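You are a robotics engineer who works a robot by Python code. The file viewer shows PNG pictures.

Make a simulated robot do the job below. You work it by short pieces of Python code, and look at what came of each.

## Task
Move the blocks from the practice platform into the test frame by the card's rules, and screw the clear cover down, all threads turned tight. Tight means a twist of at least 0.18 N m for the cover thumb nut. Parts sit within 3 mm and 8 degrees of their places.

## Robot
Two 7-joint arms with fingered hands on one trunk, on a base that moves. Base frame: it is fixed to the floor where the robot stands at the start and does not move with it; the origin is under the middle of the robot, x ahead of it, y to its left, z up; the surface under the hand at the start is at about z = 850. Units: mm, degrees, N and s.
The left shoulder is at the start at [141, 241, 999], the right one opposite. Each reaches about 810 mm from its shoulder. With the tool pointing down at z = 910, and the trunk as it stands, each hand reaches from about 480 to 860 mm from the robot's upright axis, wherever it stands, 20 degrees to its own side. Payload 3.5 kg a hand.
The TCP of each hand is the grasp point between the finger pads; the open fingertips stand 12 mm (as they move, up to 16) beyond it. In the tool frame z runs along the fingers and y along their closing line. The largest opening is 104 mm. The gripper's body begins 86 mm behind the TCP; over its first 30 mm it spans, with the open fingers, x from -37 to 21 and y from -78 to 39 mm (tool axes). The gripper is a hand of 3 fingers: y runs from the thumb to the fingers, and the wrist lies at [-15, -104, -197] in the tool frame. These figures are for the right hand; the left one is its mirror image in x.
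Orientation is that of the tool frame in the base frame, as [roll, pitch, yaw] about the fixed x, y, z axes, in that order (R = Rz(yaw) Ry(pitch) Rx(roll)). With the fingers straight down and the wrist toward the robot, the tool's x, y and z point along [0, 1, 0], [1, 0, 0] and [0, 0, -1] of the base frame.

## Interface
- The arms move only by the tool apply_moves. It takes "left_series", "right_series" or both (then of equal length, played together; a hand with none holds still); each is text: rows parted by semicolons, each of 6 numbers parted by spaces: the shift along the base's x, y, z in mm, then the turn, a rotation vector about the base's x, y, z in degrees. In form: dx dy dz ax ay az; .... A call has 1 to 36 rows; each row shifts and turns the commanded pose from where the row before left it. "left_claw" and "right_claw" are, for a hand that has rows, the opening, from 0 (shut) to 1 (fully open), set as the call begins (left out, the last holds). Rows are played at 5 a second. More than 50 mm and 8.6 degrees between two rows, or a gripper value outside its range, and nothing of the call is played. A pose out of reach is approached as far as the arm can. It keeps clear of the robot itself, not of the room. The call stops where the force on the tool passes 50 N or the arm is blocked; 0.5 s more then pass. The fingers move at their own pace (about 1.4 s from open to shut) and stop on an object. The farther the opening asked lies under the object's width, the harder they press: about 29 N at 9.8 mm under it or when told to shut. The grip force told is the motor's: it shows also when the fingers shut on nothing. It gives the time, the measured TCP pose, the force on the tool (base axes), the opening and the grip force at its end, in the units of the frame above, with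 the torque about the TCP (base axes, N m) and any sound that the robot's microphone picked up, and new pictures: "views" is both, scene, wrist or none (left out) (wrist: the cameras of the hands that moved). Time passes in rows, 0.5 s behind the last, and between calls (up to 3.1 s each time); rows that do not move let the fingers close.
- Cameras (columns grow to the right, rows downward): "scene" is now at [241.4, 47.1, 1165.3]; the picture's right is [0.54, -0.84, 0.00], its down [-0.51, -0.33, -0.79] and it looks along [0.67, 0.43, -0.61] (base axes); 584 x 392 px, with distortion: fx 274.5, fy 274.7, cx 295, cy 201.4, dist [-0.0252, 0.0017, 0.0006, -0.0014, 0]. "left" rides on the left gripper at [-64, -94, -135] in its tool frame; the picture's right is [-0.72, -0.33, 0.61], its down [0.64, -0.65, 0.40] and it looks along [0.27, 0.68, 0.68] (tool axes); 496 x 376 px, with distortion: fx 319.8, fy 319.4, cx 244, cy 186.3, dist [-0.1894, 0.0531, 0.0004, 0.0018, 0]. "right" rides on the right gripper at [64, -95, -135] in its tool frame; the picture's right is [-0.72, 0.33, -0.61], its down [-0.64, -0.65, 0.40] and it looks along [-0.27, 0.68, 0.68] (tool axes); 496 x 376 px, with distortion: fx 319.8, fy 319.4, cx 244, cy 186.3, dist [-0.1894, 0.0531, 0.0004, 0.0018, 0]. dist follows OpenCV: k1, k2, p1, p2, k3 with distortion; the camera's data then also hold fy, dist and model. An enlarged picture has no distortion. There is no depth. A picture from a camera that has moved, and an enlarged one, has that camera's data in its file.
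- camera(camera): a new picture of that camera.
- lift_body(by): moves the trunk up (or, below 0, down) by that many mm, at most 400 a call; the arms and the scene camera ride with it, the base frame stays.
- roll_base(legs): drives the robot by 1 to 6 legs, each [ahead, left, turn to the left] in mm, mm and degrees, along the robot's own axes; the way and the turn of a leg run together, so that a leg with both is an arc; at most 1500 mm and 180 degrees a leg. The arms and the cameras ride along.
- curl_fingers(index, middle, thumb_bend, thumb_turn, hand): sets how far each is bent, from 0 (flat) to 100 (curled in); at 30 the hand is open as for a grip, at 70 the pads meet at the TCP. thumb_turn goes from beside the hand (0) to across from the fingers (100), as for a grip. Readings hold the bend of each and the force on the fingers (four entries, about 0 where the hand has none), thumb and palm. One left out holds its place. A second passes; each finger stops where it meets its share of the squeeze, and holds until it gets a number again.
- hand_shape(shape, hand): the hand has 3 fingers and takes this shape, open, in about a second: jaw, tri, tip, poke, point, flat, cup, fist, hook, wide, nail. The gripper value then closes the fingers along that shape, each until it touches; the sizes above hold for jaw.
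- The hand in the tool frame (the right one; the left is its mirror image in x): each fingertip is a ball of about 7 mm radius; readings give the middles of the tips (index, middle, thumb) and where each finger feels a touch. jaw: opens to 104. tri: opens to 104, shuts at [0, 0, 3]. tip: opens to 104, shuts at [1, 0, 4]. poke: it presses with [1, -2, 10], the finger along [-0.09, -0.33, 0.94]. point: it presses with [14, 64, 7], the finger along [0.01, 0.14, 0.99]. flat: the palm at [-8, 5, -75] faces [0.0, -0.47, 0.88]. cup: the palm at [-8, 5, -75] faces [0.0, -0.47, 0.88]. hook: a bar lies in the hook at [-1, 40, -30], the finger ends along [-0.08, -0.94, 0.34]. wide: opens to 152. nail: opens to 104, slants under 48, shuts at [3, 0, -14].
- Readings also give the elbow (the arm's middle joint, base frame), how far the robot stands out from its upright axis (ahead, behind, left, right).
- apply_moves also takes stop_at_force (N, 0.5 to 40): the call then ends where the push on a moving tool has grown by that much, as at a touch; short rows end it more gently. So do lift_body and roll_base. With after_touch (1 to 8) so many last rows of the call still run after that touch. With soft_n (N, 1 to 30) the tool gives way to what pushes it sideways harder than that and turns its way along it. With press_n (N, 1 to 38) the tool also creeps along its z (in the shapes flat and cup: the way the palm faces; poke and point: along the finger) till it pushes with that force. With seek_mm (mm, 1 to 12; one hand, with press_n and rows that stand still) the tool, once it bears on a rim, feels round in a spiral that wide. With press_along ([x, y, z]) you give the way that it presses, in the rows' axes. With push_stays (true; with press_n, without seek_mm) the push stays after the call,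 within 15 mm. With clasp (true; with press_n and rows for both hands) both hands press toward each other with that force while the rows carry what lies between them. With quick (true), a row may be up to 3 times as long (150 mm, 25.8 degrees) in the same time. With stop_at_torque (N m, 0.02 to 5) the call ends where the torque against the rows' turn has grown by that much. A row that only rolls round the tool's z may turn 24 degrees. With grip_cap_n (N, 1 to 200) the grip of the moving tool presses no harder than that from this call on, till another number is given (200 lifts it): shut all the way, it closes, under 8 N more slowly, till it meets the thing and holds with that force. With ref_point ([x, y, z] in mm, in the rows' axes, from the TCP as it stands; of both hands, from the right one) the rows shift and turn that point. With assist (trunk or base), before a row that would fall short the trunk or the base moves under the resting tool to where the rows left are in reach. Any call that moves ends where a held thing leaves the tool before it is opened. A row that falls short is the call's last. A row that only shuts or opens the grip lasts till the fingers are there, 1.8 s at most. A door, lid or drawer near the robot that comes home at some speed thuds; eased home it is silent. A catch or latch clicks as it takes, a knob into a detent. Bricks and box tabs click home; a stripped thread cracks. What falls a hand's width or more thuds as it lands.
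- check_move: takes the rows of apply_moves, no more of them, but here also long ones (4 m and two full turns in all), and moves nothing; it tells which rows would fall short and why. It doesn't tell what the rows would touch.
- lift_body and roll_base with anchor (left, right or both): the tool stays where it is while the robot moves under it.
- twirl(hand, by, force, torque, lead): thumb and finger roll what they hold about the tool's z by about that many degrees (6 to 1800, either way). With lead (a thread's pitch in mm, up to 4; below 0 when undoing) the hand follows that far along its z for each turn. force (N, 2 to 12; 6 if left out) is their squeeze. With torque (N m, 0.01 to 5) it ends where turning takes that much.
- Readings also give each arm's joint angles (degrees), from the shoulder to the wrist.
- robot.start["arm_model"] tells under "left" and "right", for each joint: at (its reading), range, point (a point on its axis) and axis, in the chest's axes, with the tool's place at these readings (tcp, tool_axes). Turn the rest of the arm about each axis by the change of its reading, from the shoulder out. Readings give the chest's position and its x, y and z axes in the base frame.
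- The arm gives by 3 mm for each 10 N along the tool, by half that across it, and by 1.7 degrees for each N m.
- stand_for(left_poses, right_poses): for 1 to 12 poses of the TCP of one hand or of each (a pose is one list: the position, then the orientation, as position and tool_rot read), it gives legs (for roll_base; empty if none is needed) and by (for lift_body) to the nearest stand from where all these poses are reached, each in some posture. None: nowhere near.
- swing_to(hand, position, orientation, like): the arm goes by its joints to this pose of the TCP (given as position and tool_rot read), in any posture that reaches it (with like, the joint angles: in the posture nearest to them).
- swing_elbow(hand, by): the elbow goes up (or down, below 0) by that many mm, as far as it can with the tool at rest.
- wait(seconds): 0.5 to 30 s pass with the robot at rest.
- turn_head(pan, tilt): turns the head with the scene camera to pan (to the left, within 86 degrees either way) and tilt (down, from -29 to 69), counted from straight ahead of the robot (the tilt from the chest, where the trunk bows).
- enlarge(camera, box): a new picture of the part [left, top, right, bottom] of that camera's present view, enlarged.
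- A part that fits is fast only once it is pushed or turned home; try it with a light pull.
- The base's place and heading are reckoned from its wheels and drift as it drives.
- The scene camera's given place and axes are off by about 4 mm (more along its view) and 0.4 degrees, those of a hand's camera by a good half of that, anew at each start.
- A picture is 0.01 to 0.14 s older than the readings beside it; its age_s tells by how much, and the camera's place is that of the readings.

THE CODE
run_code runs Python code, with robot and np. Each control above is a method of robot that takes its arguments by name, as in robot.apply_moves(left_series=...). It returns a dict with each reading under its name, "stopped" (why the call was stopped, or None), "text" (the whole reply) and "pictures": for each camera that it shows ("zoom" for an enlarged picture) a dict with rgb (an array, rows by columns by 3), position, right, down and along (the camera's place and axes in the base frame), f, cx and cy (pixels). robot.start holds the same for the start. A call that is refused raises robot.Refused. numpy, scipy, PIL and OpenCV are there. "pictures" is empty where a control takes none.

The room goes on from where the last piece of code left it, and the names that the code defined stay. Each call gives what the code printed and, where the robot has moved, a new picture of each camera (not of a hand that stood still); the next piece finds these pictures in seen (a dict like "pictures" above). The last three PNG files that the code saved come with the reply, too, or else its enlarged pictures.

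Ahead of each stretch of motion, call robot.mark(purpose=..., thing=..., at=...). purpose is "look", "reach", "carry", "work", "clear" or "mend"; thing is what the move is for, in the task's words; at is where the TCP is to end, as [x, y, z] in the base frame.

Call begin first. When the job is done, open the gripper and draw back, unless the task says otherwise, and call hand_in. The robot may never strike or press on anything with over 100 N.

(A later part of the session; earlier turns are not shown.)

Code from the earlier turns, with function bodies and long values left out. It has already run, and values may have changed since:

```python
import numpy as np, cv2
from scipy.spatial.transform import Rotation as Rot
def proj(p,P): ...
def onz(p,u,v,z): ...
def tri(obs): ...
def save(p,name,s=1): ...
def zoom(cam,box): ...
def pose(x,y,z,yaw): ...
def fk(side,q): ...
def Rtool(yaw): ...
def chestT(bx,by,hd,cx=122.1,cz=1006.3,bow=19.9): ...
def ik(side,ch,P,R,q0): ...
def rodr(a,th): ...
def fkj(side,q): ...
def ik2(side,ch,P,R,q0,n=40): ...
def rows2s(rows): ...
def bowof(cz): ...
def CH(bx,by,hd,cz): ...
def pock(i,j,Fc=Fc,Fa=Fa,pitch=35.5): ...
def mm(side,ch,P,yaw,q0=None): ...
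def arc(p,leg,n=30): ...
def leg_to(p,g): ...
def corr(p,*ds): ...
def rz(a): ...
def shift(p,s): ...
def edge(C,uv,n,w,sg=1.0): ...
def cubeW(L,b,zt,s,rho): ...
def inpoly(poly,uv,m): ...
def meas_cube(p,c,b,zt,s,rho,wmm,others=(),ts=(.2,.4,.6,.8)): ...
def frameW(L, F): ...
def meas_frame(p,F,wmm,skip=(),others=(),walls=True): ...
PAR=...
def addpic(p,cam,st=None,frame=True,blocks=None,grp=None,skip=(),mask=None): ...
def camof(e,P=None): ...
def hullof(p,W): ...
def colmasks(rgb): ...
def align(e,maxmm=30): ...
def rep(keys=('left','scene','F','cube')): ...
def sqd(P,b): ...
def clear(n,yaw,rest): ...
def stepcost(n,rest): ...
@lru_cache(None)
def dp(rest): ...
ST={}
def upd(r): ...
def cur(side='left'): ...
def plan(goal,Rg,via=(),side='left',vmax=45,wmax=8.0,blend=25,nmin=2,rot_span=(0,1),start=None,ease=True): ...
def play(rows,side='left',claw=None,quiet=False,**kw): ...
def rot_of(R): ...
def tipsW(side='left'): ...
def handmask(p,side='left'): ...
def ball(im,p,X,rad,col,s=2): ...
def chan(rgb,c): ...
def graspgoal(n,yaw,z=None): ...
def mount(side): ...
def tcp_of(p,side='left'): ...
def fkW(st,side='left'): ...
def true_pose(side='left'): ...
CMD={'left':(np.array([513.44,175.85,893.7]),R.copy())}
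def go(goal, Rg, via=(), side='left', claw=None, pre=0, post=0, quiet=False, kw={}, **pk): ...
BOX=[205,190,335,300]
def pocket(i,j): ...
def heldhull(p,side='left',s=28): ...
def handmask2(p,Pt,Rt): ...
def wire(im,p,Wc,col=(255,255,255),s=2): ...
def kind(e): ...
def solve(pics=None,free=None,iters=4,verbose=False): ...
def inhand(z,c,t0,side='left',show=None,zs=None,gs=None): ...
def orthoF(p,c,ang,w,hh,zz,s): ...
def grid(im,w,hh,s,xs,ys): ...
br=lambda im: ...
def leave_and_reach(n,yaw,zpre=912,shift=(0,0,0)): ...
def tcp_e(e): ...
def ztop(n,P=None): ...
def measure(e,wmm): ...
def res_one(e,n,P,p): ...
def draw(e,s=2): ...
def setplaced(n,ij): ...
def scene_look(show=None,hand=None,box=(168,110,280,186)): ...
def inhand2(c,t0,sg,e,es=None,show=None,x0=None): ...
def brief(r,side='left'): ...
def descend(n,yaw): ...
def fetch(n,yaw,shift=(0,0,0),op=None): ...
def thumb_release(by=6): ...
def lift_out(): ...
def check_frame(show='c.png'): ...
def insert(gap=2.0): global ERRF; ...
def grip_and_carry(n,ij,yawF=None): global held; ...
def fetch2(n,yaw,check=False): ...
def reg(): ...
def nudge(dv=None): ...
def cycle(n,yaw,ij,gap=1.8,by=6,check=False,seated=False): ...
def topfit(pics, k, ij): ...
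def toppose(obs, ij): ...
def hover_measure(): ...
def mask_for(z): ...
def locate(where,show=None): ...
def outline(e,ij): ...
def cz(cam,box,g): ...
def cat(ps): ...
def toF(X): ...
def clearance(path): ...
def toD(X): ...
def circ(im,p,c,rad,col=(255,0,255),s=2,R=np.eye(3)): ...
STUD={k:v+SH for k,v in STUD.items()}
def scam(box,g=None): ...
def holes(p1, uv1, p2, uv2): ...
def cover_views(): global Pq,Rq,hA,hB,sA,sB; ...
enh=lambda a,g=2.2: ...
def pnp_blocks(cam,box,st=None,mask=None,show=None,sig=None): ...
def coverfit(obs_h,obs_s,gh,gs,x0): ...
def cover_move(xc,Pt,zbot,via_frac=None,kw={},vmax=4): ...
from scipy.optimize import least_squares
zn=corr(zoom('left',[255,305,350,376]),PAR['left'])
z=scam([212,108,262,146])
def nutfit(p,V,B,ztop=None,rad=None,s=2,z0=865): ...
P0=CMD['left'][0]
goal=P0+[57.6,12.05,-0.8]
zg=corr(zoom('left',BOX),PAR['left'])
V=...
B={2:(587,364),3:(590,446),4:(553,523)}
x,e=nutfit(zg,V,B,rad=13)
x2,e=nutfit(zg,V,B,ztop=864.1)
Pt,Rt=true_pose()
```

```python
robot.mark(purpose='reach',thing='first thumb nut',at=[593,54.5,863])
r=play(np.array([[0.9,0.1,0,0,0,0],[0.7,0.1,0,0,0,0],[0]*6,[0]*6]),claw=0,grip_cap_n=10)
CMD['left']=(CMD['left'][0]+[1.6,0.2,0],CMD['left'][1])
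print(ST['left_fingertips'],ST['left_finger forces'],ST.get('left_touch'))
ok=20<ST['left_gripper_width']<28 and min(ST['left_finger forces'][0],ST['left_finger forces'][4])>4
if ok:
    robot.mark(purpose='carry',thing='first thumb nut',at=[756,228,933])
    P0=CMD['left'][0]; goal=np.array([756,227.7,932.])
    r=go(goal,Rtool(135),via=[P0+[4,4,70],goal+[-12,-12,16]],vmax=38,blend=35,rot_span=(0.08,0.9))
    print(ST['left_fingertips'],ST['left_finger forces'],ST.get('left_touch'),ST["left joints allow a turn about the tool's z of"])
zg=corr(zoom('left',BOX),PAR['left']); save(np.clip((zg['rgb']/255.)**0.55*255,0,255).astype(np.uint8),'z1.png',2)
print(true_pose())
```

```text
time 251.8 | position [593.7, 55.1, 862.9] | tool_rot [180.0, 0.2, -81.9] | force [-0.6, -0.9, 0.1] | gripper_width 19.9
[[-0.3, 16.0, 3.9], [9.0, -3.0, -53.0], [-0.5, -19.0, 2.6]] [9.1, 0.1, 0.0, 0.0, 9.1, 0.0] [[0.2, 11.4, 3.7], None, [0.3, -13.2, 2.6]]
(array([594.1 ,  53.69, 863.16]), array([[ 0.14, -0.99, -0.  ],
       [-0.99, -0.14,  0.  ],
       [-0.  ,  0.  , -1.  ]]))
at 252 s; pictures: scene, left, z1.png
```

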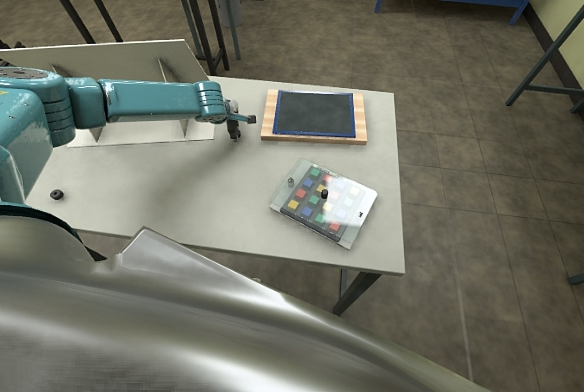

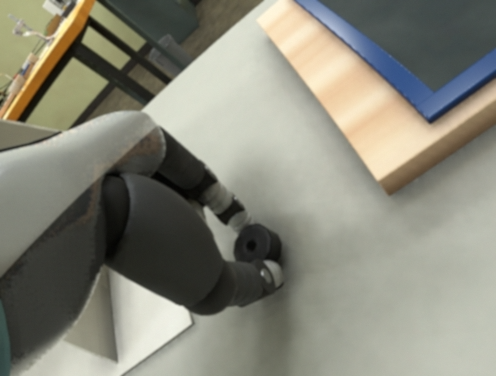

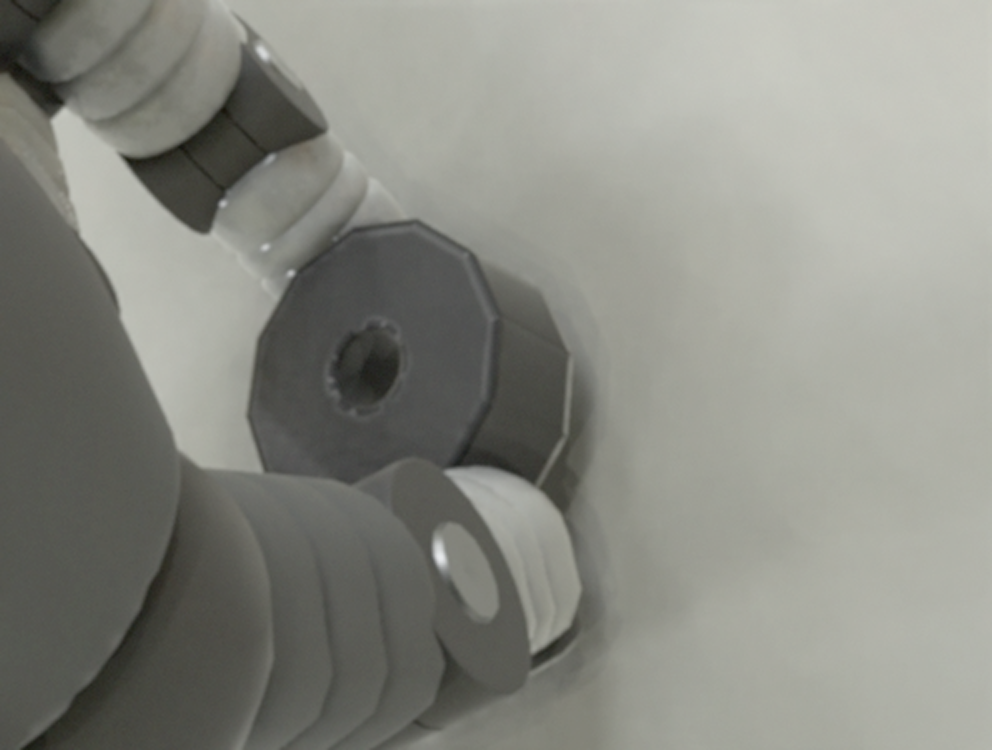

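```python
zg0=zg;Pg0,Rg0=true_pose()
robot.mark(purpose='carry',thing='first thumb nut',at=[756,228,933])
P0=CMD['left'][0]; goal=np.array([756,227.7,932.])
r=go(goal,Rtool(135),via=[P0+[4,4,70],goal+[-12,-12,16]],vmax=38,blend=35,rot_span=(0.08,0.9))
print(ST['left_fingertips'],ST['left_finger forces'],ST.get('left_touch'),ST["left joints allow a turn about the tool's z of"])
zg=corr(zoom('left',BOX),PAR['left']); save(np.clip((zg['rgb']/255.)**0.55*255,0,255).astype(np.uint8),'z1.png',2)
print(true_pose())
zs=scam([270,150,330,200]); save(zs,'z2.png',2)
```

```text
time 254.5 | position [755.7, 229.5, 933.7] | tool_rot [-179.8, 0.2, -134.9] | force [0.1, 0.5, 0.5] | gripper_width 19.9
[[-1.4, 14.8, 4.0], [7.2, -3.1, -59.6], [-0.5, -19.0, 2.6]] [7.8, 0.0, 0.0, 0.1, 7.8, 0.0] [[-0.9, 10.7, 4.2], None, [-0.1, -13.5, 2.8]] [20.0, -130.0]
(array([756.99, 226.85, 933.29]), array([[-0.71, -0.71,  0.  ],
       [-0.71,  0.71, -0.  ],
       [-0.  , -0.  , -1.  ]]))
at 255 s; pictures: scene, left, z1.png, z2.png
```

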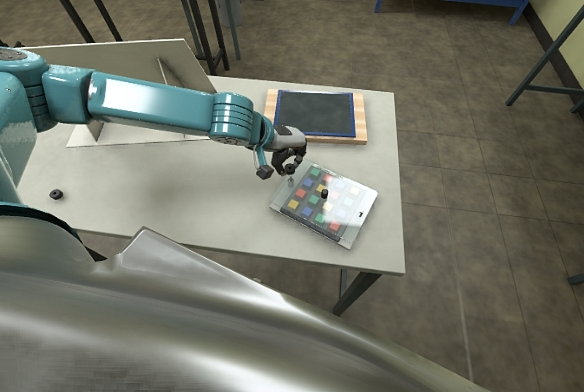

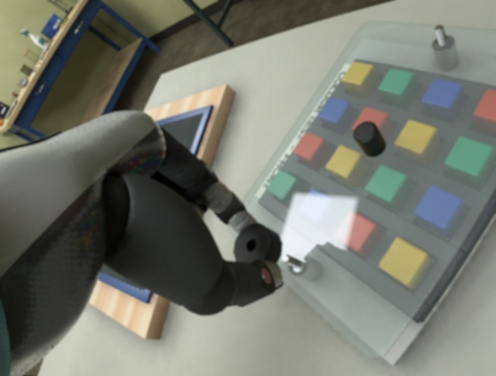

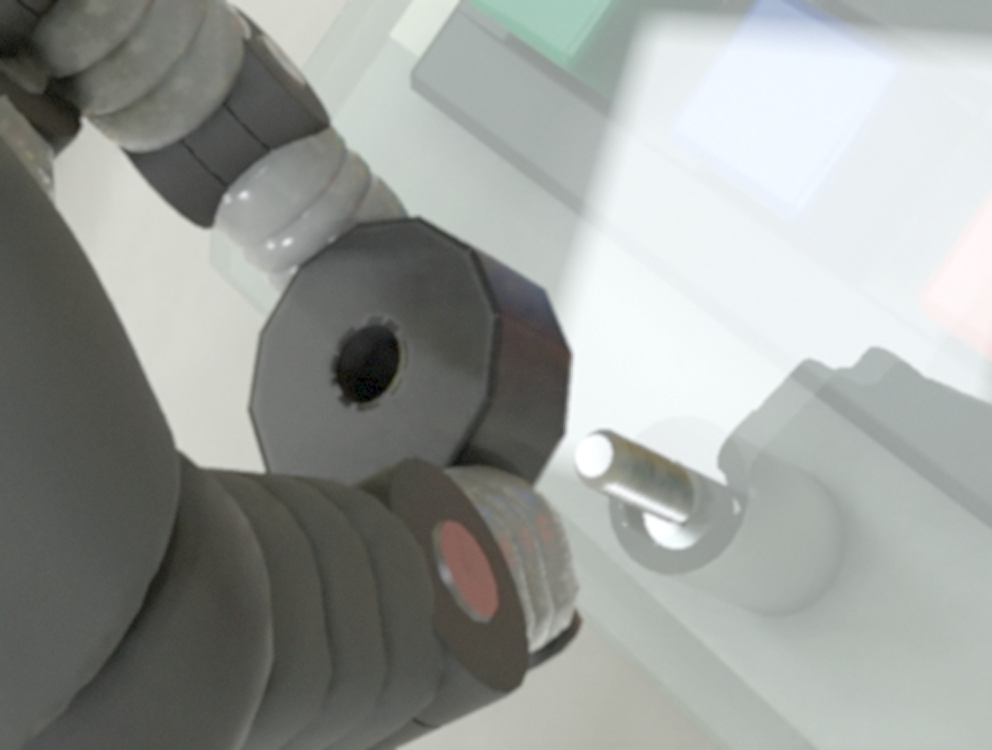

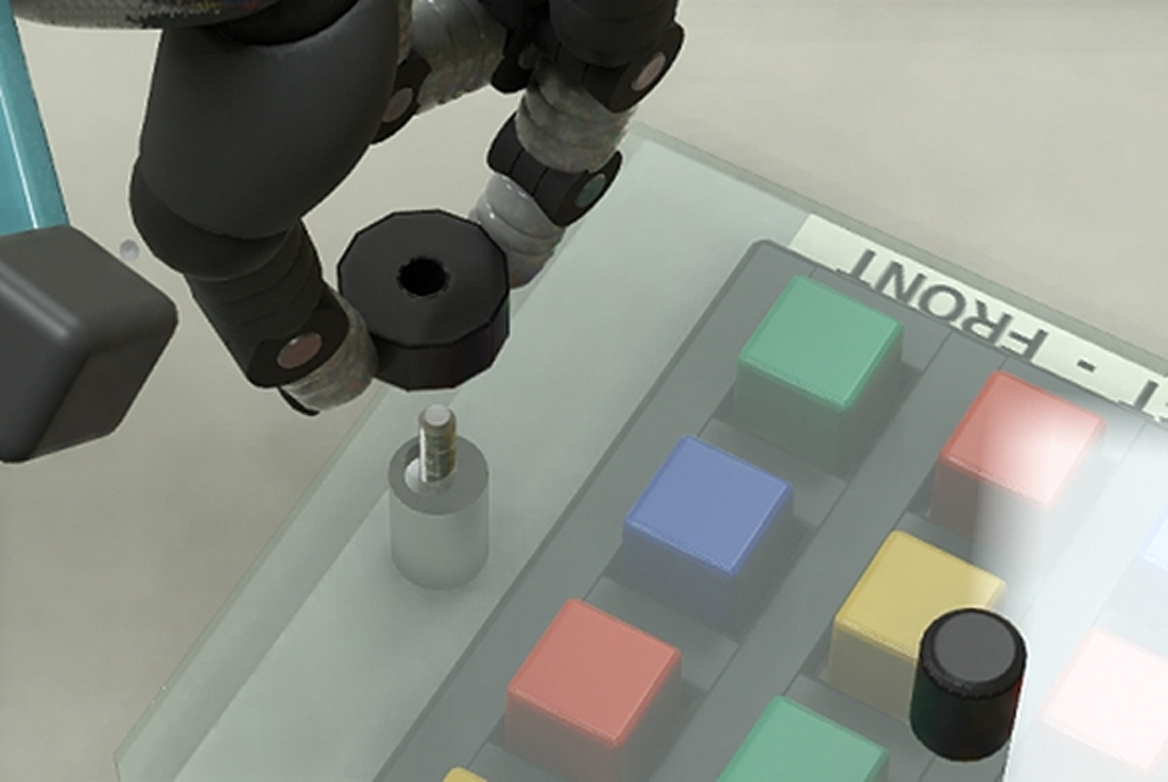

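```python
def px(u,v,s=2): return ((u+.5)/s-.5,(v+.5)/s-.5)
Pt,Rt=true_pose()
N,e1=tri([(zg,*px(369,362.5)),(zs,*px(422,276))]); S,e2=tri([(zg,*px(594,456)),(zs,*px(436,414))])
print('nut',N,e1,'stud',S,e2,'diff',S-N)
print('nut tool',Rt.T@(N-Pt))
def nutfit6(obs,c0,s=2):
    # obs: list of (picture,[(u,v,level)]) ; vertices matched to nearest; level 0 top, 1 bottom
    def mod(x):
        t=np.arange(12)*np.pi/6+x[5];R=Rot.from_rotvec([x[3],x[4],0]).as_matrix()
        top=np.c_[13*np.cos(t),13*np.sin(t),0*t];return [top@R.T+x[:3],(top-[0,0,10.8])@R.T+x[:3]]
    def res(x):
        M=mod(x);r=[]
        for k,(p,L) in enumerate(obs):
            Q=[proj(p,m) for m in M]
            for u,v,l in L:
                d=Q[l]-np.array(px(u,v,s))+(x[6:8] if k==1 else 0);r.append(d[np.argmin((d**2).sum(1))])
        r.append(1e-2*x[6:8]); return np.concatenate(r)
    best=min((least_squares(res,np.r_[c0,0,0,np.radians(a),0,0]) for a in range(0,30,6)),key=lambda o:o.cost)
    x=best.x.copy();x[3:6]=np.degrees(x[3:6]);return x,round(float(np.sqrt(np.mean(best.fun**2))),2)
Lh=[(416,217,0),(474,249,0),(498,316,0),(491,400,0),(249,408,0),(260,332,0),(297,268,0),(356,224,0),(545,289,1),(571,354,1),(565,432,1)]
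Ls=[(392,213,0),(438,209,0),(480,225,0),(507,258,0),(509,298,0),(491,333,0),(453,351,0),(406,349,0),(337,267,0),(355,232,0),(509,336,1),(491,367,1),(456,388,1),(410,389,1)]
print(nutfit6([(zg,Lh)],N)); print(nutfit6([(zg,Lh),(zs,Ls)],N))
print('stud on z',[onz(zg,*px(594,456),zz) for zz in (895.5,896.5,897.5)], onz(zs,*px(436,414),896.5))
```

```text
nut [759.18 226.82 937.21] [0.19, 0.19] stud [756.56 228.15 898.82] [0.23, 0.23] diff [ -2.62   1.33 -38.39]
nut tool [-1.54 -1.58 -3.92]
(array([756.14, 227.18, 933.8 ,   0.42,  -0.09,  25.53,   0.  ,   0.  ]), 0.59)
(array([755.84, 227.29, 933.45,  -0.16,   0.58,  25.58,  -2.27,   3.78]), 1.0)
stud on z [array([754.06, 228.65, 895.5 ]), array([754.73, 228.52, 896.5 ]), array([755.4 , 228.38, 897.5 ])] [755.2  227.94 896.5 ]
at 255 s; pictures: none, as the robot has not moved
```

```python
e=pnp_blocks('left',[250,20,496,320],show='z1.png')
g=PAR[e['g']]
zg2=corr(zoom('left',BOX),PAR['left'],g)
print('stud',[onz(zg2,*px(594,456),zz) for zz in (895.5,896.5,897.5)])
print(nutfit6([(zg2,Lh)],N))
zA=corr(zoom('left',[415,15,475,75]),PAR['left'],g)
im=cv2.resize(zg2['rgb'],None,fx=2,fy=2,interpolation=cv2.INTER_CUBIC)
for zz,rr in [(896.5,2.2),(881,8),(881,3)]: circ(im,zg2,[*STUD['B'][:2],zz],rr)
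im2=cv2.resize(zA['rgb'],None,fx=2,fy=2,interpolation=cv2.INTER_CUBIC)
for zz,rr in [(896.5,2.2),(881,8),(881,3)]: circ(im2,zA,[*STUD['A'][:2],zz],rr)
save(cv2.resize(im[380:660,520:880],None,fx=3,fy=3,interpolation=cv2.INTER_CUBIC),'z2.png',1); save(im2,'z3.png',1)
```

```text
left corr [ 0.97 -0.16 -0.39] [-0.08 -0.13 -0.01] [0.32 0.32 0.23] 137 0.19
stud [array([754.85, 228.06, 895.5 ]), array([755.52, 227.92, 896.5 ]), array([756.19, 227.79, 897.5 ])]
(array([756.85, 226.66, 933.57,   0.36,   0.01,  -4.36,   0.  ,   0.  ]), 0.59)
at 255 s; pictures: z1.png, z2.png, z3.png
```

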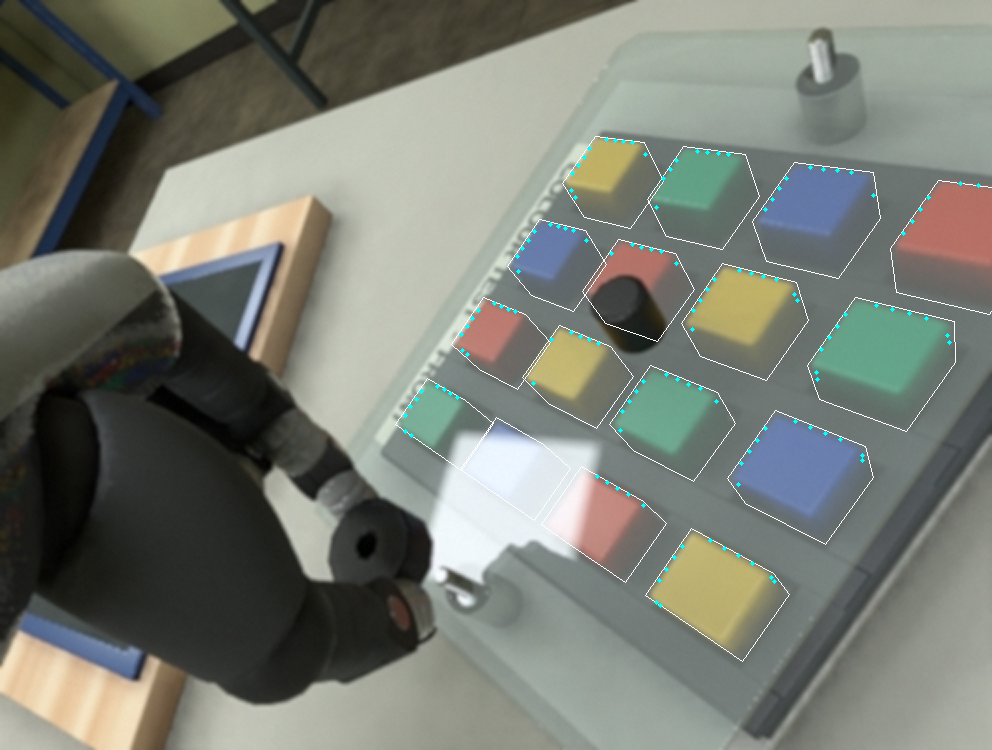

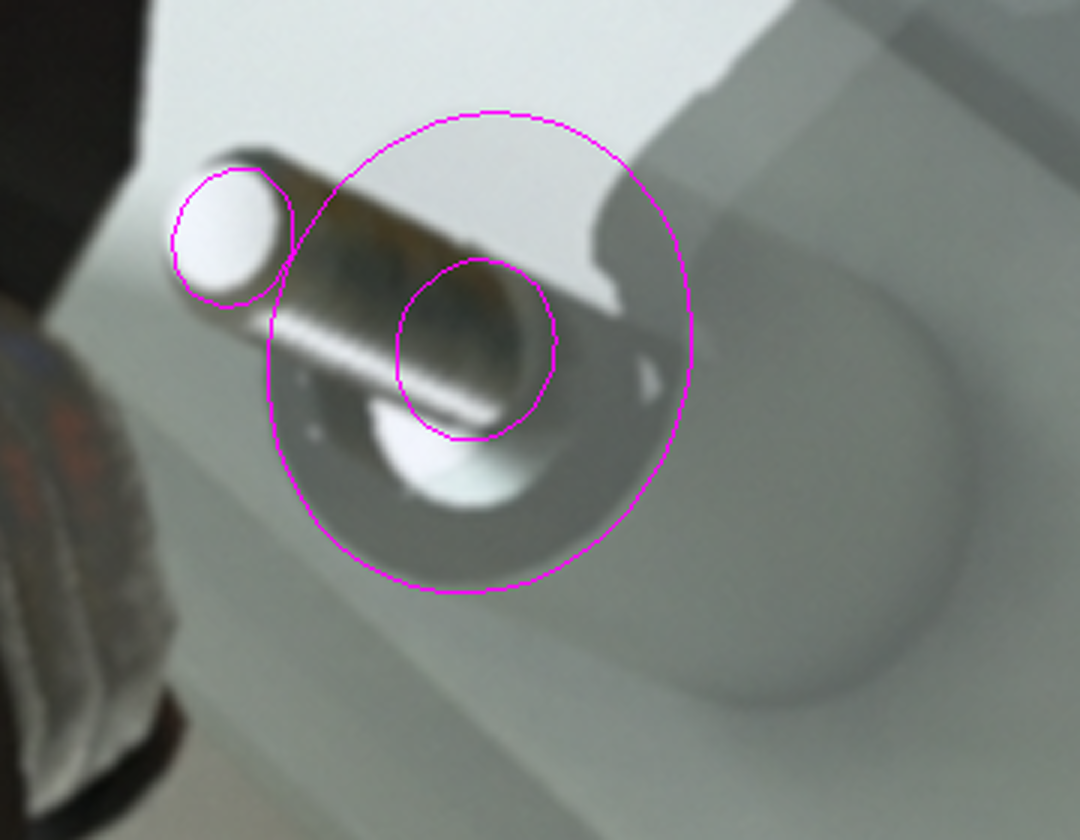

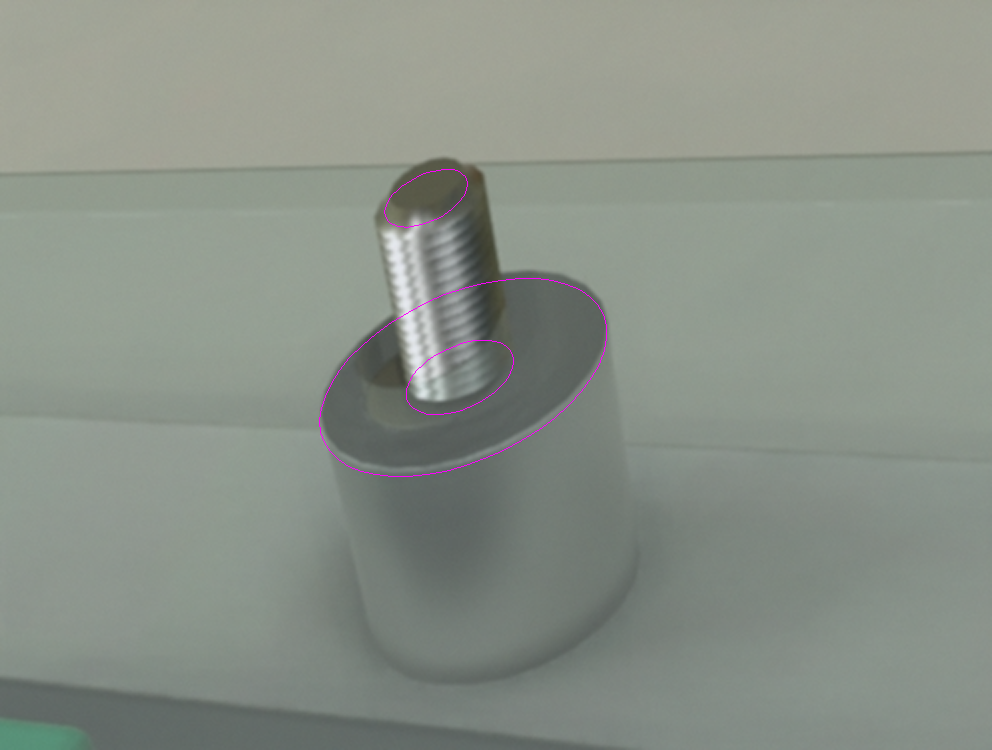

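```python
zk=corr(zoom('left',[345,112,395,166]),PAR['left'],g); save(np.clip((zk['rgb']/255.)**0.55*255,0,255).astype(np.uint8),'z3.png',2)
robot.mark(purpose='carry',thing='first thumb nut',at=[756,228,906])
P0=CMD['left'][0]; goal=P0+[-1.2,1.25,-20]
r=go(goal,CMD['left'][1],via=[P0+[-1.2,1.25,-10]],vmax=8,blend=5,post=1)
print(ST['left_fingertips'],ST['left_finger forces'],ST.get('left_touch'))
e=pnp_blocks('left',[250,20,496,320]); g=PAR[e['g']]
zg=corr(zoom('left',BOX),PAR['left'],g)
im=cv2.resize(np.clip((zg['rgb']/255.)**0.6*255,0,255).astype(np.uint8),None,fx=2,fy=2,interpolation=cv2.INTER_CUBIC)
for zz,rr in [(881.2,8)]: circ(im,zg,[755.9,227.85,zz],rr)
save(im,'z1.png',1)
zs=scam([270,155,320,200]); save(zs,'z2.png',2)
```

```text
time 255.9 | position [753.5, 229.7, 913.7] | tool_rot [-179.8, 0.2, -134.9] | force [0.1, 0.0, -0.3] | gripper_width 19.8
[[-0.3, 15.2, 3.9], [7.2, -3.1, -59.6], [1.0, -18.7, 3.3]] [8.0, 0.0, 0.1, 0.0, 8.1, 0.0] [[-1.5, 11.1, 4.2], None, [0.3, -12.9, 3.2]]
left corr [ 0.85 -0.92 -0.63] [-0.08 -0.15  0.02] [0.3  0.29 0.22] 134 0.21
at 256 s; pictures: scene, left, z3.png, z1.png, z2.png
```

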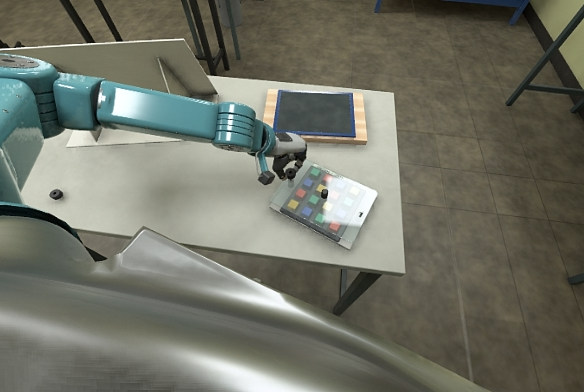

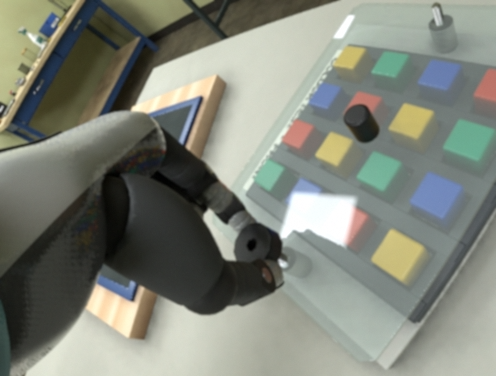

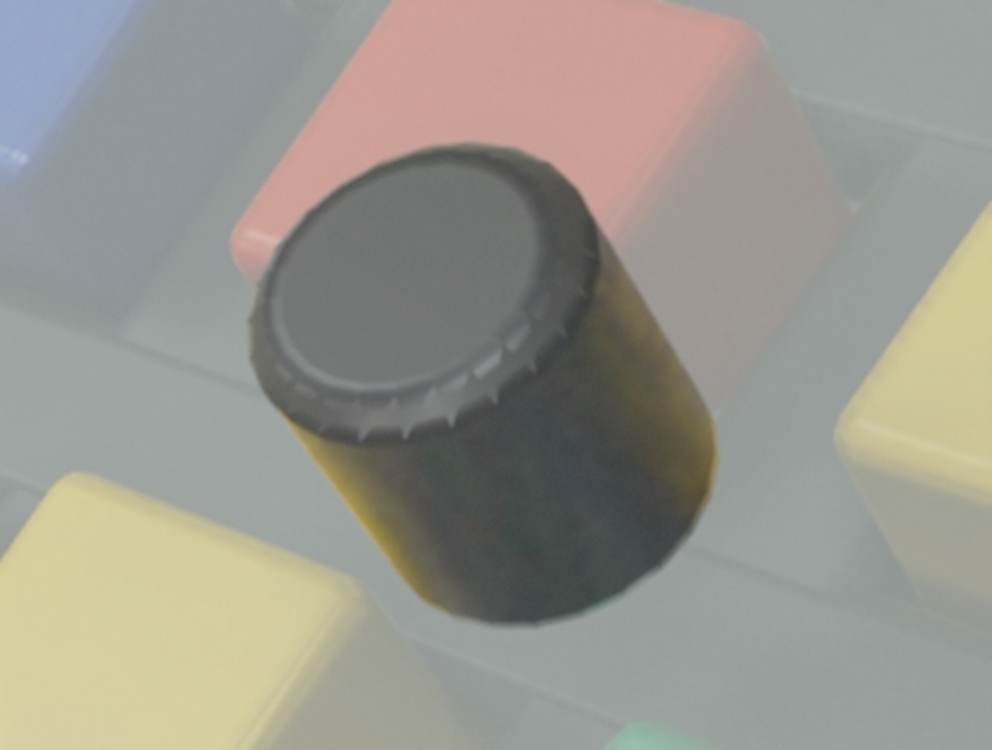

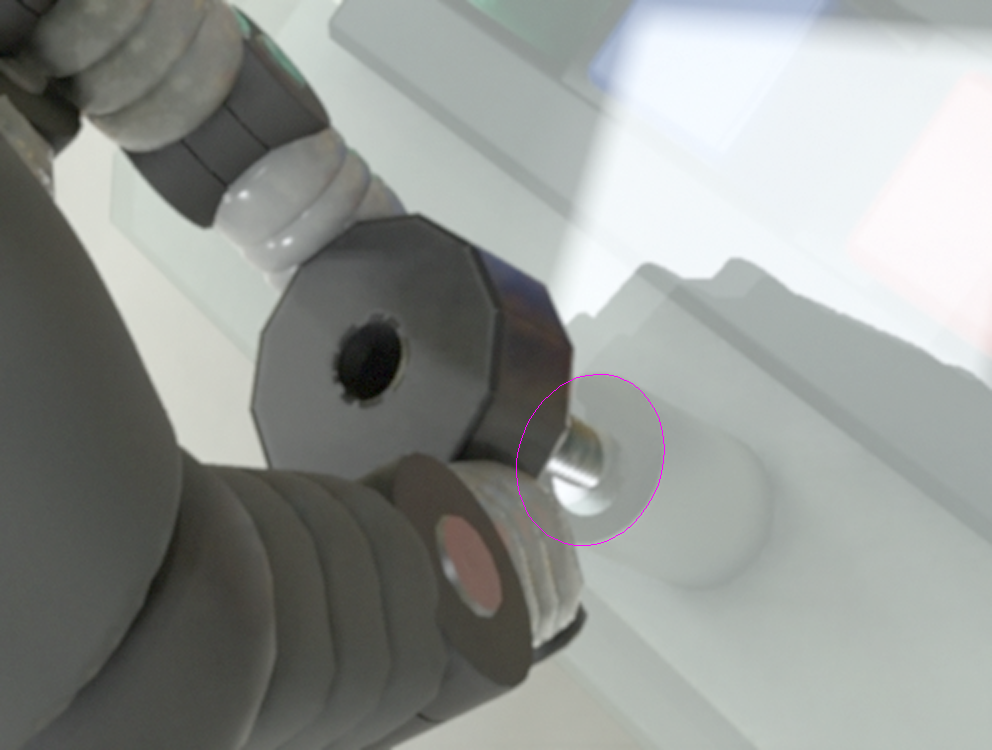

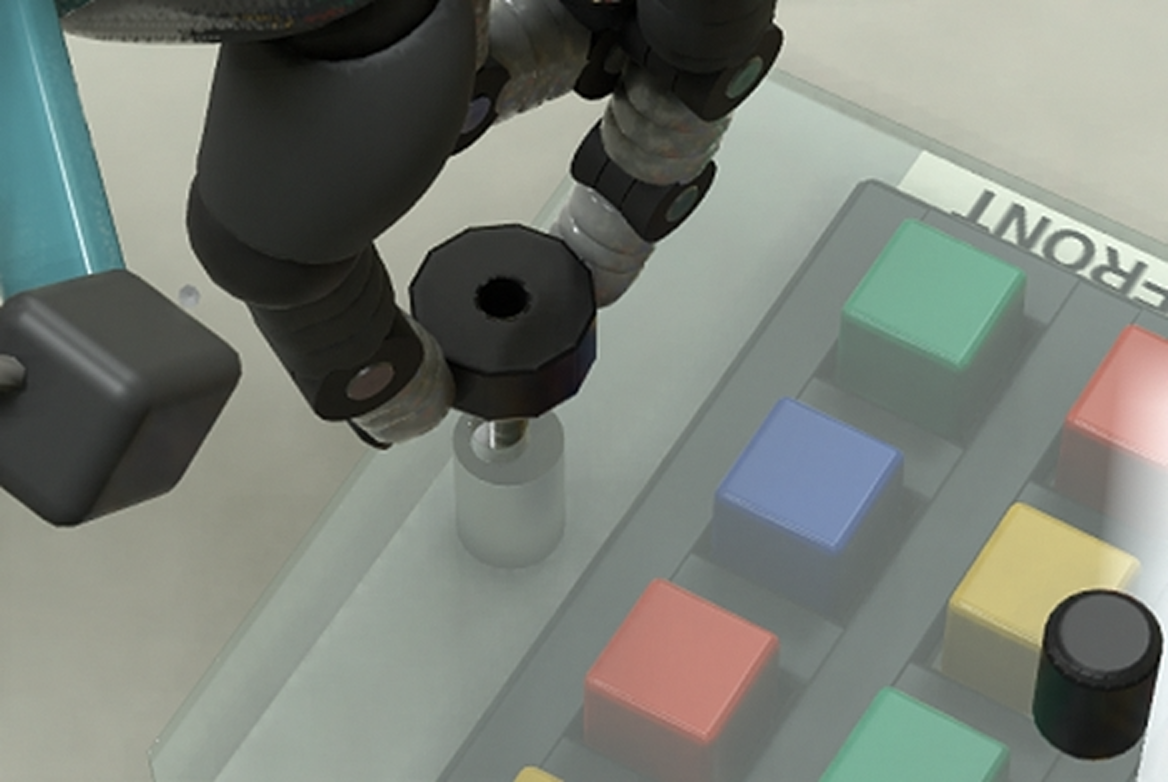

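```python
Lh2=[(u+1.7,v-3.3,l) for u,v,l in Lh]
x,e_=nutfit6([(zg,Lh2)],[756,228,914]);print(x,e_)
print('hole',[onz(zg,*px(370.5,359.5),zz) for zz in (913.5,914,914.5)])
print('scene hole',onz(zs,*px(502.5,297),914),'post',onz(zs,*px(508.5,446),881.2))
print('knob',onz(zk,*px(407,272),905),onz(zk,*px(407,272),904), 'mid',(STUD['A']+STUD['B'])/2, 'scene knob',onz(zs,*px(1103,636),905))
```

```text
[754.97 227.72 913.98   0.44  -0.07  25.56   0.     0.  ] 0.59
hole [array([754.48, 227.95, 913.5 ]), array([754.9 , 227.87, 914.  ]), array([755.32, 227.79, 914.5 ])]
scene hole [755.01 227.7  914.  ] post [757.11 228.28 881.2 ]
knob [795.72 312.3  905.  ] [795.26 312.97 904.  ] mid [796.16 312.7  896.5 ] scene knob [796.26 311.94 905.  ]
at 256 s; pictures: none, as the robot has not moved
```

```python
rows=np.array([[1.2,0.1,-1.2,0,0,0]]+[[0,0,-1.2,0,0,0]]*8)
r=play(rows,stop_at_force=3)
print(r['stopped']);print(ST['left_fingertips'],ST['left_finger forces'],ST.get('left_touch'),ST['left_ft_torque'])
def look(name='z1.png'):
    global zg,zs,g
    e=pnp_blocks('left',[250,20,496,320]); g=PAR[e['g']]
    zg=corr(zoom('left',BOX),PAR['left'],g)
    save(np.clip((zg['rgb']/255.)**0.6*255,0,255).astype(np.uint8),name,2)
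look()
zs=scam([275,160,315,195]); save(zs,'z2.png',2)
print(true_pose()[0])
```

```text
time 258.4 | position [755.1, 229.5, 904.0] | tool_rot [-179.8, 0.2, -134.9] | force [-0.5, 0.2, -1.0] | gripper_width 19.3
   >> stopped in row 9 (left hand): the force on the tool changed by as much as was asked; the commanded pose now lies on the row's line, as far along as the tool got
stopped in row 9 (left hand): the force on the tool changed by as much as was asked; the commanded pose now lies on the row's line, as far along as the tool got
[[0.4, 15.4, 3.3], [7.2, -3.1, -59.6], [1.0, -18.7, 3.3]] [8.8, 0.0, 0.0, 0.1, 7.8, 0.0] [[-1.1, 12.2, 3.8], None, [0.3, -12.3, 3.1]] [0.02, 0.01, -0.01]
left corr [ 1.19 -1.75 -1.1 ] [-0.08 -0.16 -0.01] [0.29 0.27 0.21] 133 0.19
[756.02 229.49 904.79]
at 258 s; pictures: scene, left, z1.png, z2.png
```

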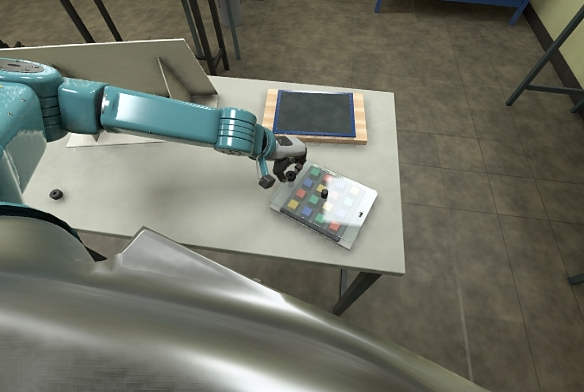

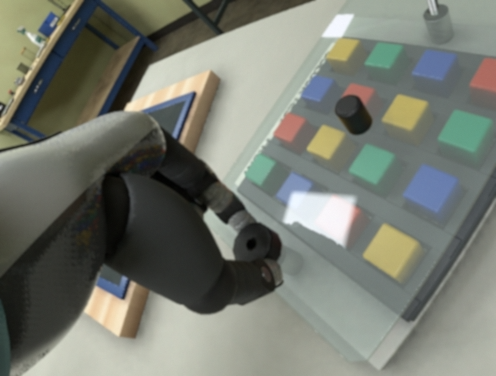

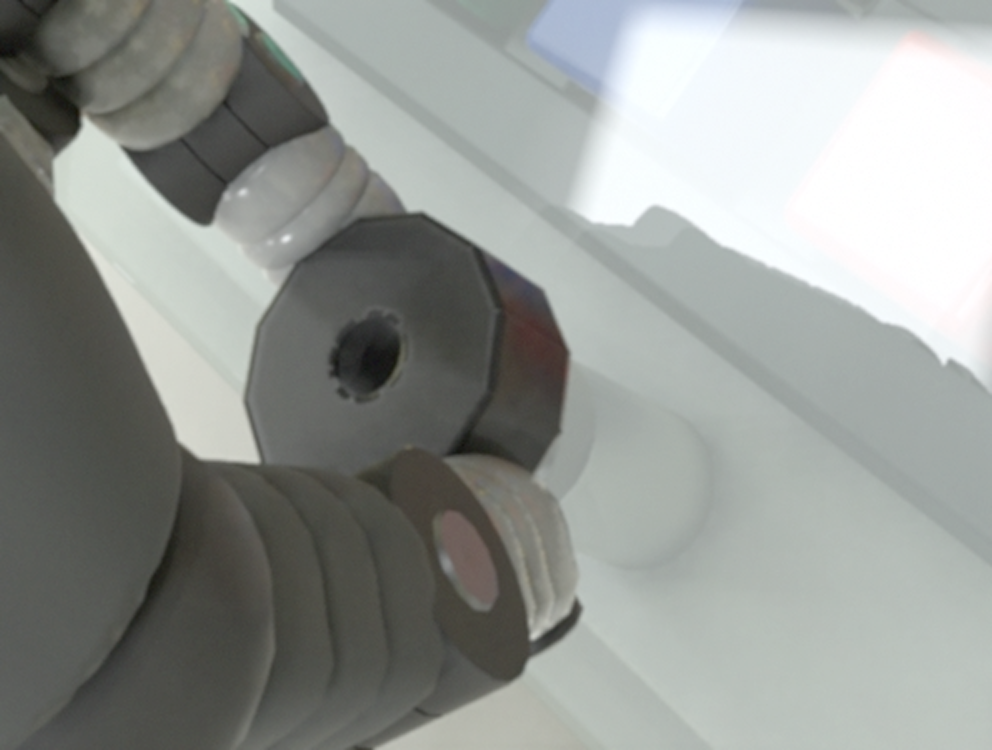

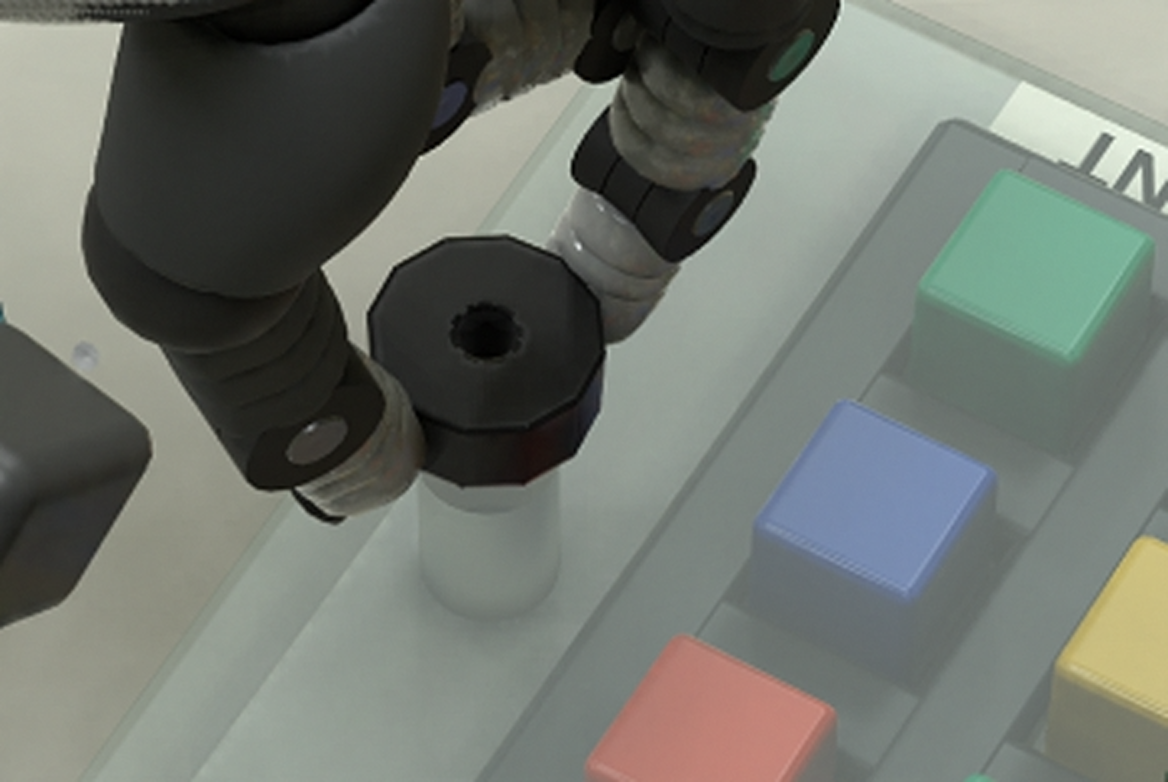

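```python
Lh3=[(421,212,0),(479,245,0),(503,311,0),(494,395,0),(244,398,0),(257,323,0),(296,260,0),(357,217,0),(544,288,1),(569,352,1),(561,431,1)]
print(nutfit6([(zg,Lh3)],[756,228,904.5]))
Ls3=[(444,237,0),(504,236,0),(562,257,0),(599,298,0),(607,349,0),(583,396,0),(535,427,0),(475,429,0),(367,316,0),(394,268,0),(603,406,1),(579,453,1),(530,484,1),(472,485,1)]
print(nutfit6([(zs,Ls3)],[756,228,904.5]))
print(nutfit6([(zg,Lh3),(zs,Ls3)],[756,228,904.5]))
print(r['text'])
```

```text
(array([755.88, 228.29, 904.47,  -1.71,   2.44,  25.36,   0.  ,   0.  ]), 0.53)
(array([753.81, 228.39, 901.19,  -3.45,  -0.03,  28.14,   0.  ,   0.  ]), 0.69)
(array([755.76, 228.32, 904.27,  -2.31,   1.93,  26.46,   1.18,   1.  ]), 1.14)
time: 258.4
left_position: [755.1, 229.5, 904.0]
left_tool_rot: [-179.8, 0.2, -134.9]
left_force: [-0.5, 0.2, -1.0]
left_ft_torque: [0.02, 0.01, -0.01]
left_gripper_width: 19.3
left_finger_force: 10.0
left_shape: tip
left_bend: [62.0, 100.0, 62.0, 100.0]
left_finger forces: [8.8, 0.0, 0.0, 0.1, 7.8, 0.0]
left_fingertips: [[0.4, 15.4, 3.3], [7.2, -3.1, -59.6], [1.0, -18.7, 3.3]]
left_touch: [[-1.1, 12.2, 3.8], -, [0.3, -12.3, 3.1]]
left_joint angles: [64.4, 55.8, -94.2, 112.3, 32.2, -44.1, 53.9]
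left_elbow: [879.4, -108.1, 1208.2]
right_position: [979.1, 753.7, 1487.0]
right_tool_rot: [179.9, -0.4, -109.7]
right_force: [0.2, 0.0, 0.7]
right_ft_torque: [0.01, -0.01, 0.01]
right_gripper_width: 104.0
right_finger_force: 0.1
right_shape: jaw
right_bend: [30.0, 30.0, 30.0, 97.0]
right_finger forces: [0.0, 0.0, 0.0, 0.1, 0.0, 0.0]
right_fingertips: [[5.9, 58.1, 2.6], [-11.6, 59.4, 4.9], [-0.1, -58.7, 1.9]]
right_joint angles: [136.5, 53.8, -69.3, 78.9, 88.8, -115.4, 25.8]
right_elbow: [1221.8, 772.7, 1445.4]
left joints allow a turn about the tool's z of: [20.0, -140.0]
trunk travel left (down, up): [-397.0, 357.0]
robot x, y, heading: [1238.0, 268.9, 160.4]
stands out: [490.0, 240.0, 539.0, 537.0]
chest position: [1216.1, 276.8, 1302.5]
chest axes: [[-0.9401, 0.335, -0.0633], [-0.3357, -0.942, 0.0], [-0.0596, 0.0212, 0.998]]
head pan, tilt: [25.0, 60.0]
stops so far: 1
stopped in row 9 (left hand): the force on the tool changed by as much as was asked; the commanded pose now lies on the row's line, as far along as the tool got
at 258 s; pictures: none, as the robot has not moved
```

```python
robot.mark(purpose='work',thing='first thumb nut',at=[756,228,899])
r=upd(robot.twirl(hand='left',by=360,force=6,torque=0.25,lead=1.0)); brief(r)
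print(r['stopped']);print(ST['left_fingertips'],ST['left_finger forces'],ST.get('left_touch'),ST['left_ft_torque'])
look()
zs=scam([275,160,315,195]); save(zs,'z2.png',2)
print(true_pose()[0])
```

```text
time 280.9 | position [754.8, 228.4, 904.4] | tool_rot [-179.8, 0.2, -134.9] | force [0.2, -0.1, -0.2] | gripper_width 29.8
   >> fingers rolled: 358.0 / strokes: 11
None
[[-0.9, 21.4, 3.2], [8.2, -3.5, -51.0], [0.3, -21.4, 2.6]] [0.0, 0.0, 0.0, 0.0, 0.0, 0.1] [[-1.1, 12.2, 3.8], None, [0.3, -12.3, 3.1]] [-0.02, -0.01, 0.01]
left corr [ 1.8  -0.42 -0.6 ] [-0.07 -0.14 -0.01] [0.29 0.27 0.21] 133 0.18
[755.94 227.76 903.44]
at 281 s; pictures: scene, left, z1.png, z2.png
```

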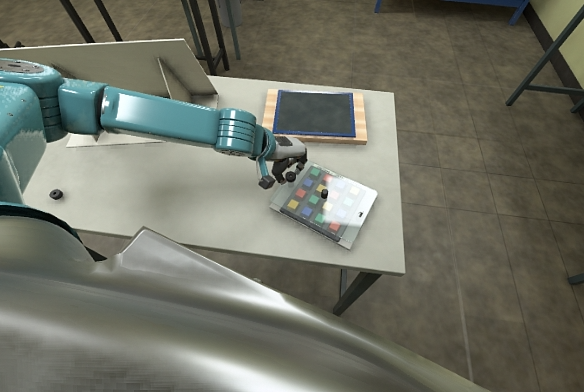

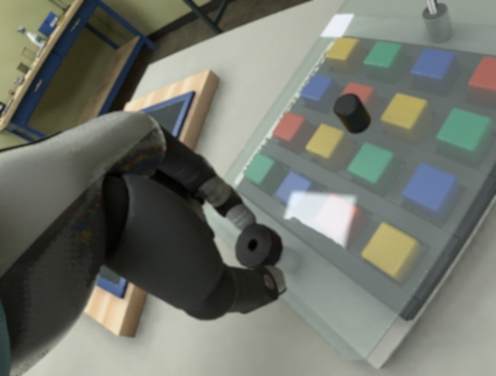

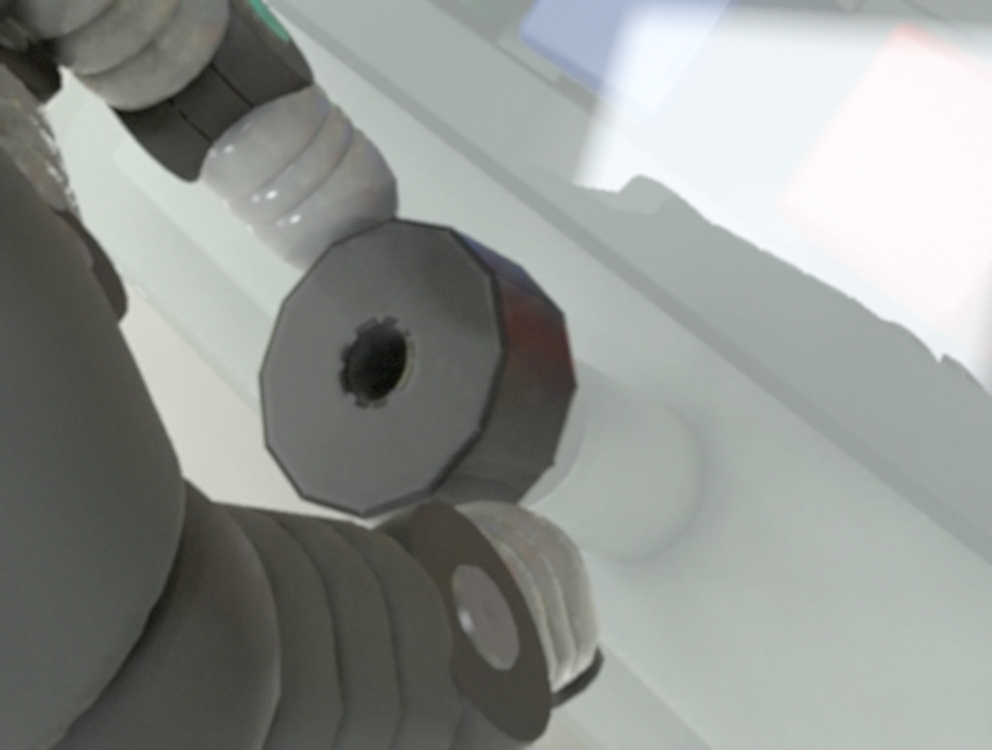

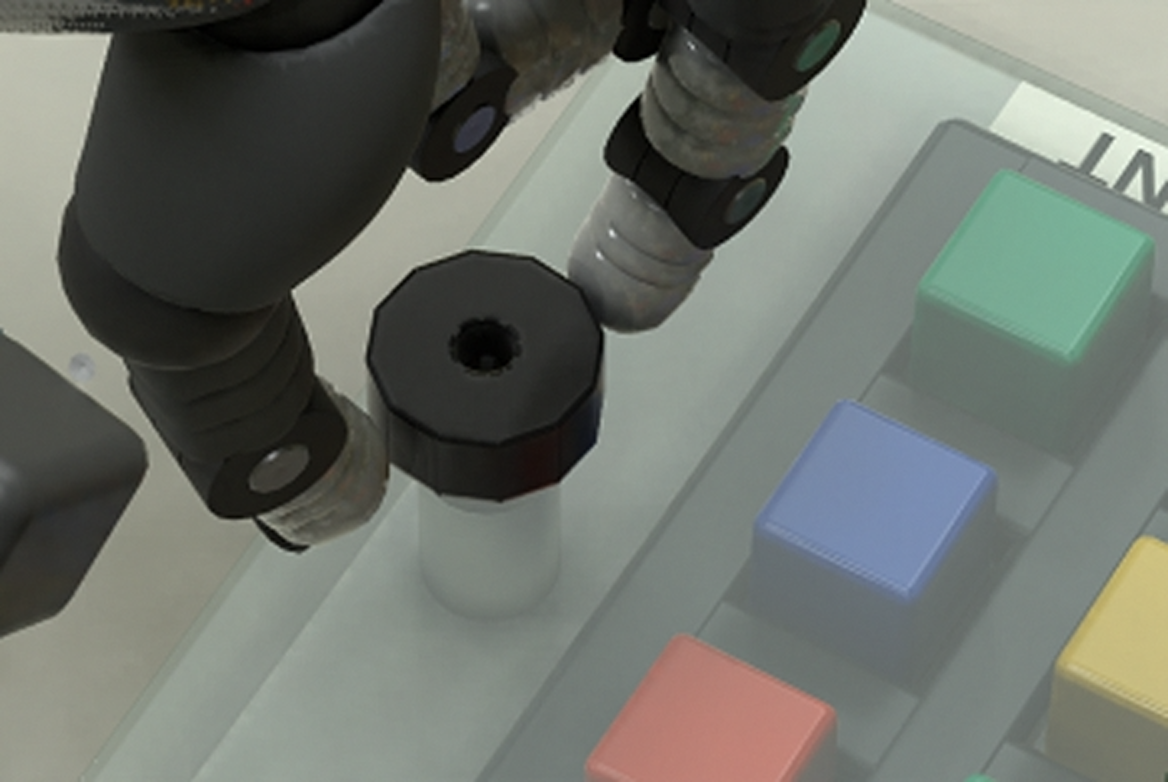

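```python
Lh4=[(393,217,0),(453,227,0),(497,276,0),(507,353,0),(483,432,0),(432,495,0),(363,517,0),(301,498,0),(265,443,0),(259,373,0),(282,303,0),(331,246,0),(565,312,1),(577,385,1),(554,463,1)]
print(nutfit6([(zg,Lh4)],[756,228,902.5]))
Ls4=[(472,250,0),(532,257,0),(581,288,0),(604,336,0),(594,387,0),(555,428,0),(498,445,0),(437,438,0),(388,406,0),(366,358,0),(375,308,0),(415,268,0),(596,442,1),(558,484,1),(500,501,1),(440,494,1)]
print(nutfit6([(zs,Ls4)],[756,228,902.5]))
def zon(p,u,v,xy):
    zz=np.linspace(880,915,351);Q=proj(p,np.c_[np.tile(xy,(351,1)),zz]);d=np.linalg.norm(Q-np.array(px(u,v)),axis=1);return zz[d.argmin()].round(2),d.min().round(1)
print(zon(zg,378,362,[755.9,227.85]),zon(zs,485,346,[755.7,227.85]),zon(zs,487,333,[755.7,227.85]))
```

```text
(array([754.63, 228.2 , 900.17,   0.06,   1.05,  12.39,   0.  ,   0.  ]), 0.59)
(array([752.37, 227.73, 896.18,   0.23,   0.53,  11.9 ,   0.  ,   0.  ]), 0.35)
(np.float64(901.8), np.float64(0.8)) (np.float64(901.0), np.float64(1.3)) (np.float64(903.4), np.float64(2.5))
at 281 s; pictures: none, as the robot has not moved
```

```python
r=play(np.array([[0,0,-2,0,0,0],[0,0,-1.5,0,0,0]]))
r=upd(robot.twirl(hand='left',by=900,force=6,torque=0.26,lead=1.0)); brief(r)
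print(r['stopped']);print(ST['left_fingertips'],ST['left_finger forces'],ST['left_ft_torque'])
look()
zs=scam([275,160,315,195]); save(zs,'z2.png',2)
print(true_pose()[0])
```

```text
time 281.7 | position [755.9, 228.1, 900.3] | tool_rot [-179.8, 0.2, -134.9] | force [-0.5, 0.4, -0.3] | gripper_width 27.0
time 342.9 | position [756.1, 229.8, 900.5] | tool_rot [-179.8, 0.2, -134.9] | force [-0.3, 0.1, -0.2] | gripper_width 29.6
   >> fingers rolled: 900.0 / strokes: 30
None
[[-0.6, 23.2, 3.9], [9.2, -2.8, -47.4], [-0.1, -23.1, 3.0]] [0.0, 0.0, 0.1, 0.0, 0.1, 0.0] [0.0, 0.01, 0.01]
left corr [ 0.92 -0.81  0.93] [-0.13 -0.16 -0.02] [0.29 0.27 0.21] 132 0.2
[756.27 228.62 899.2 ]
at 343 s; pictures: scene, z1.png, z2.png
```

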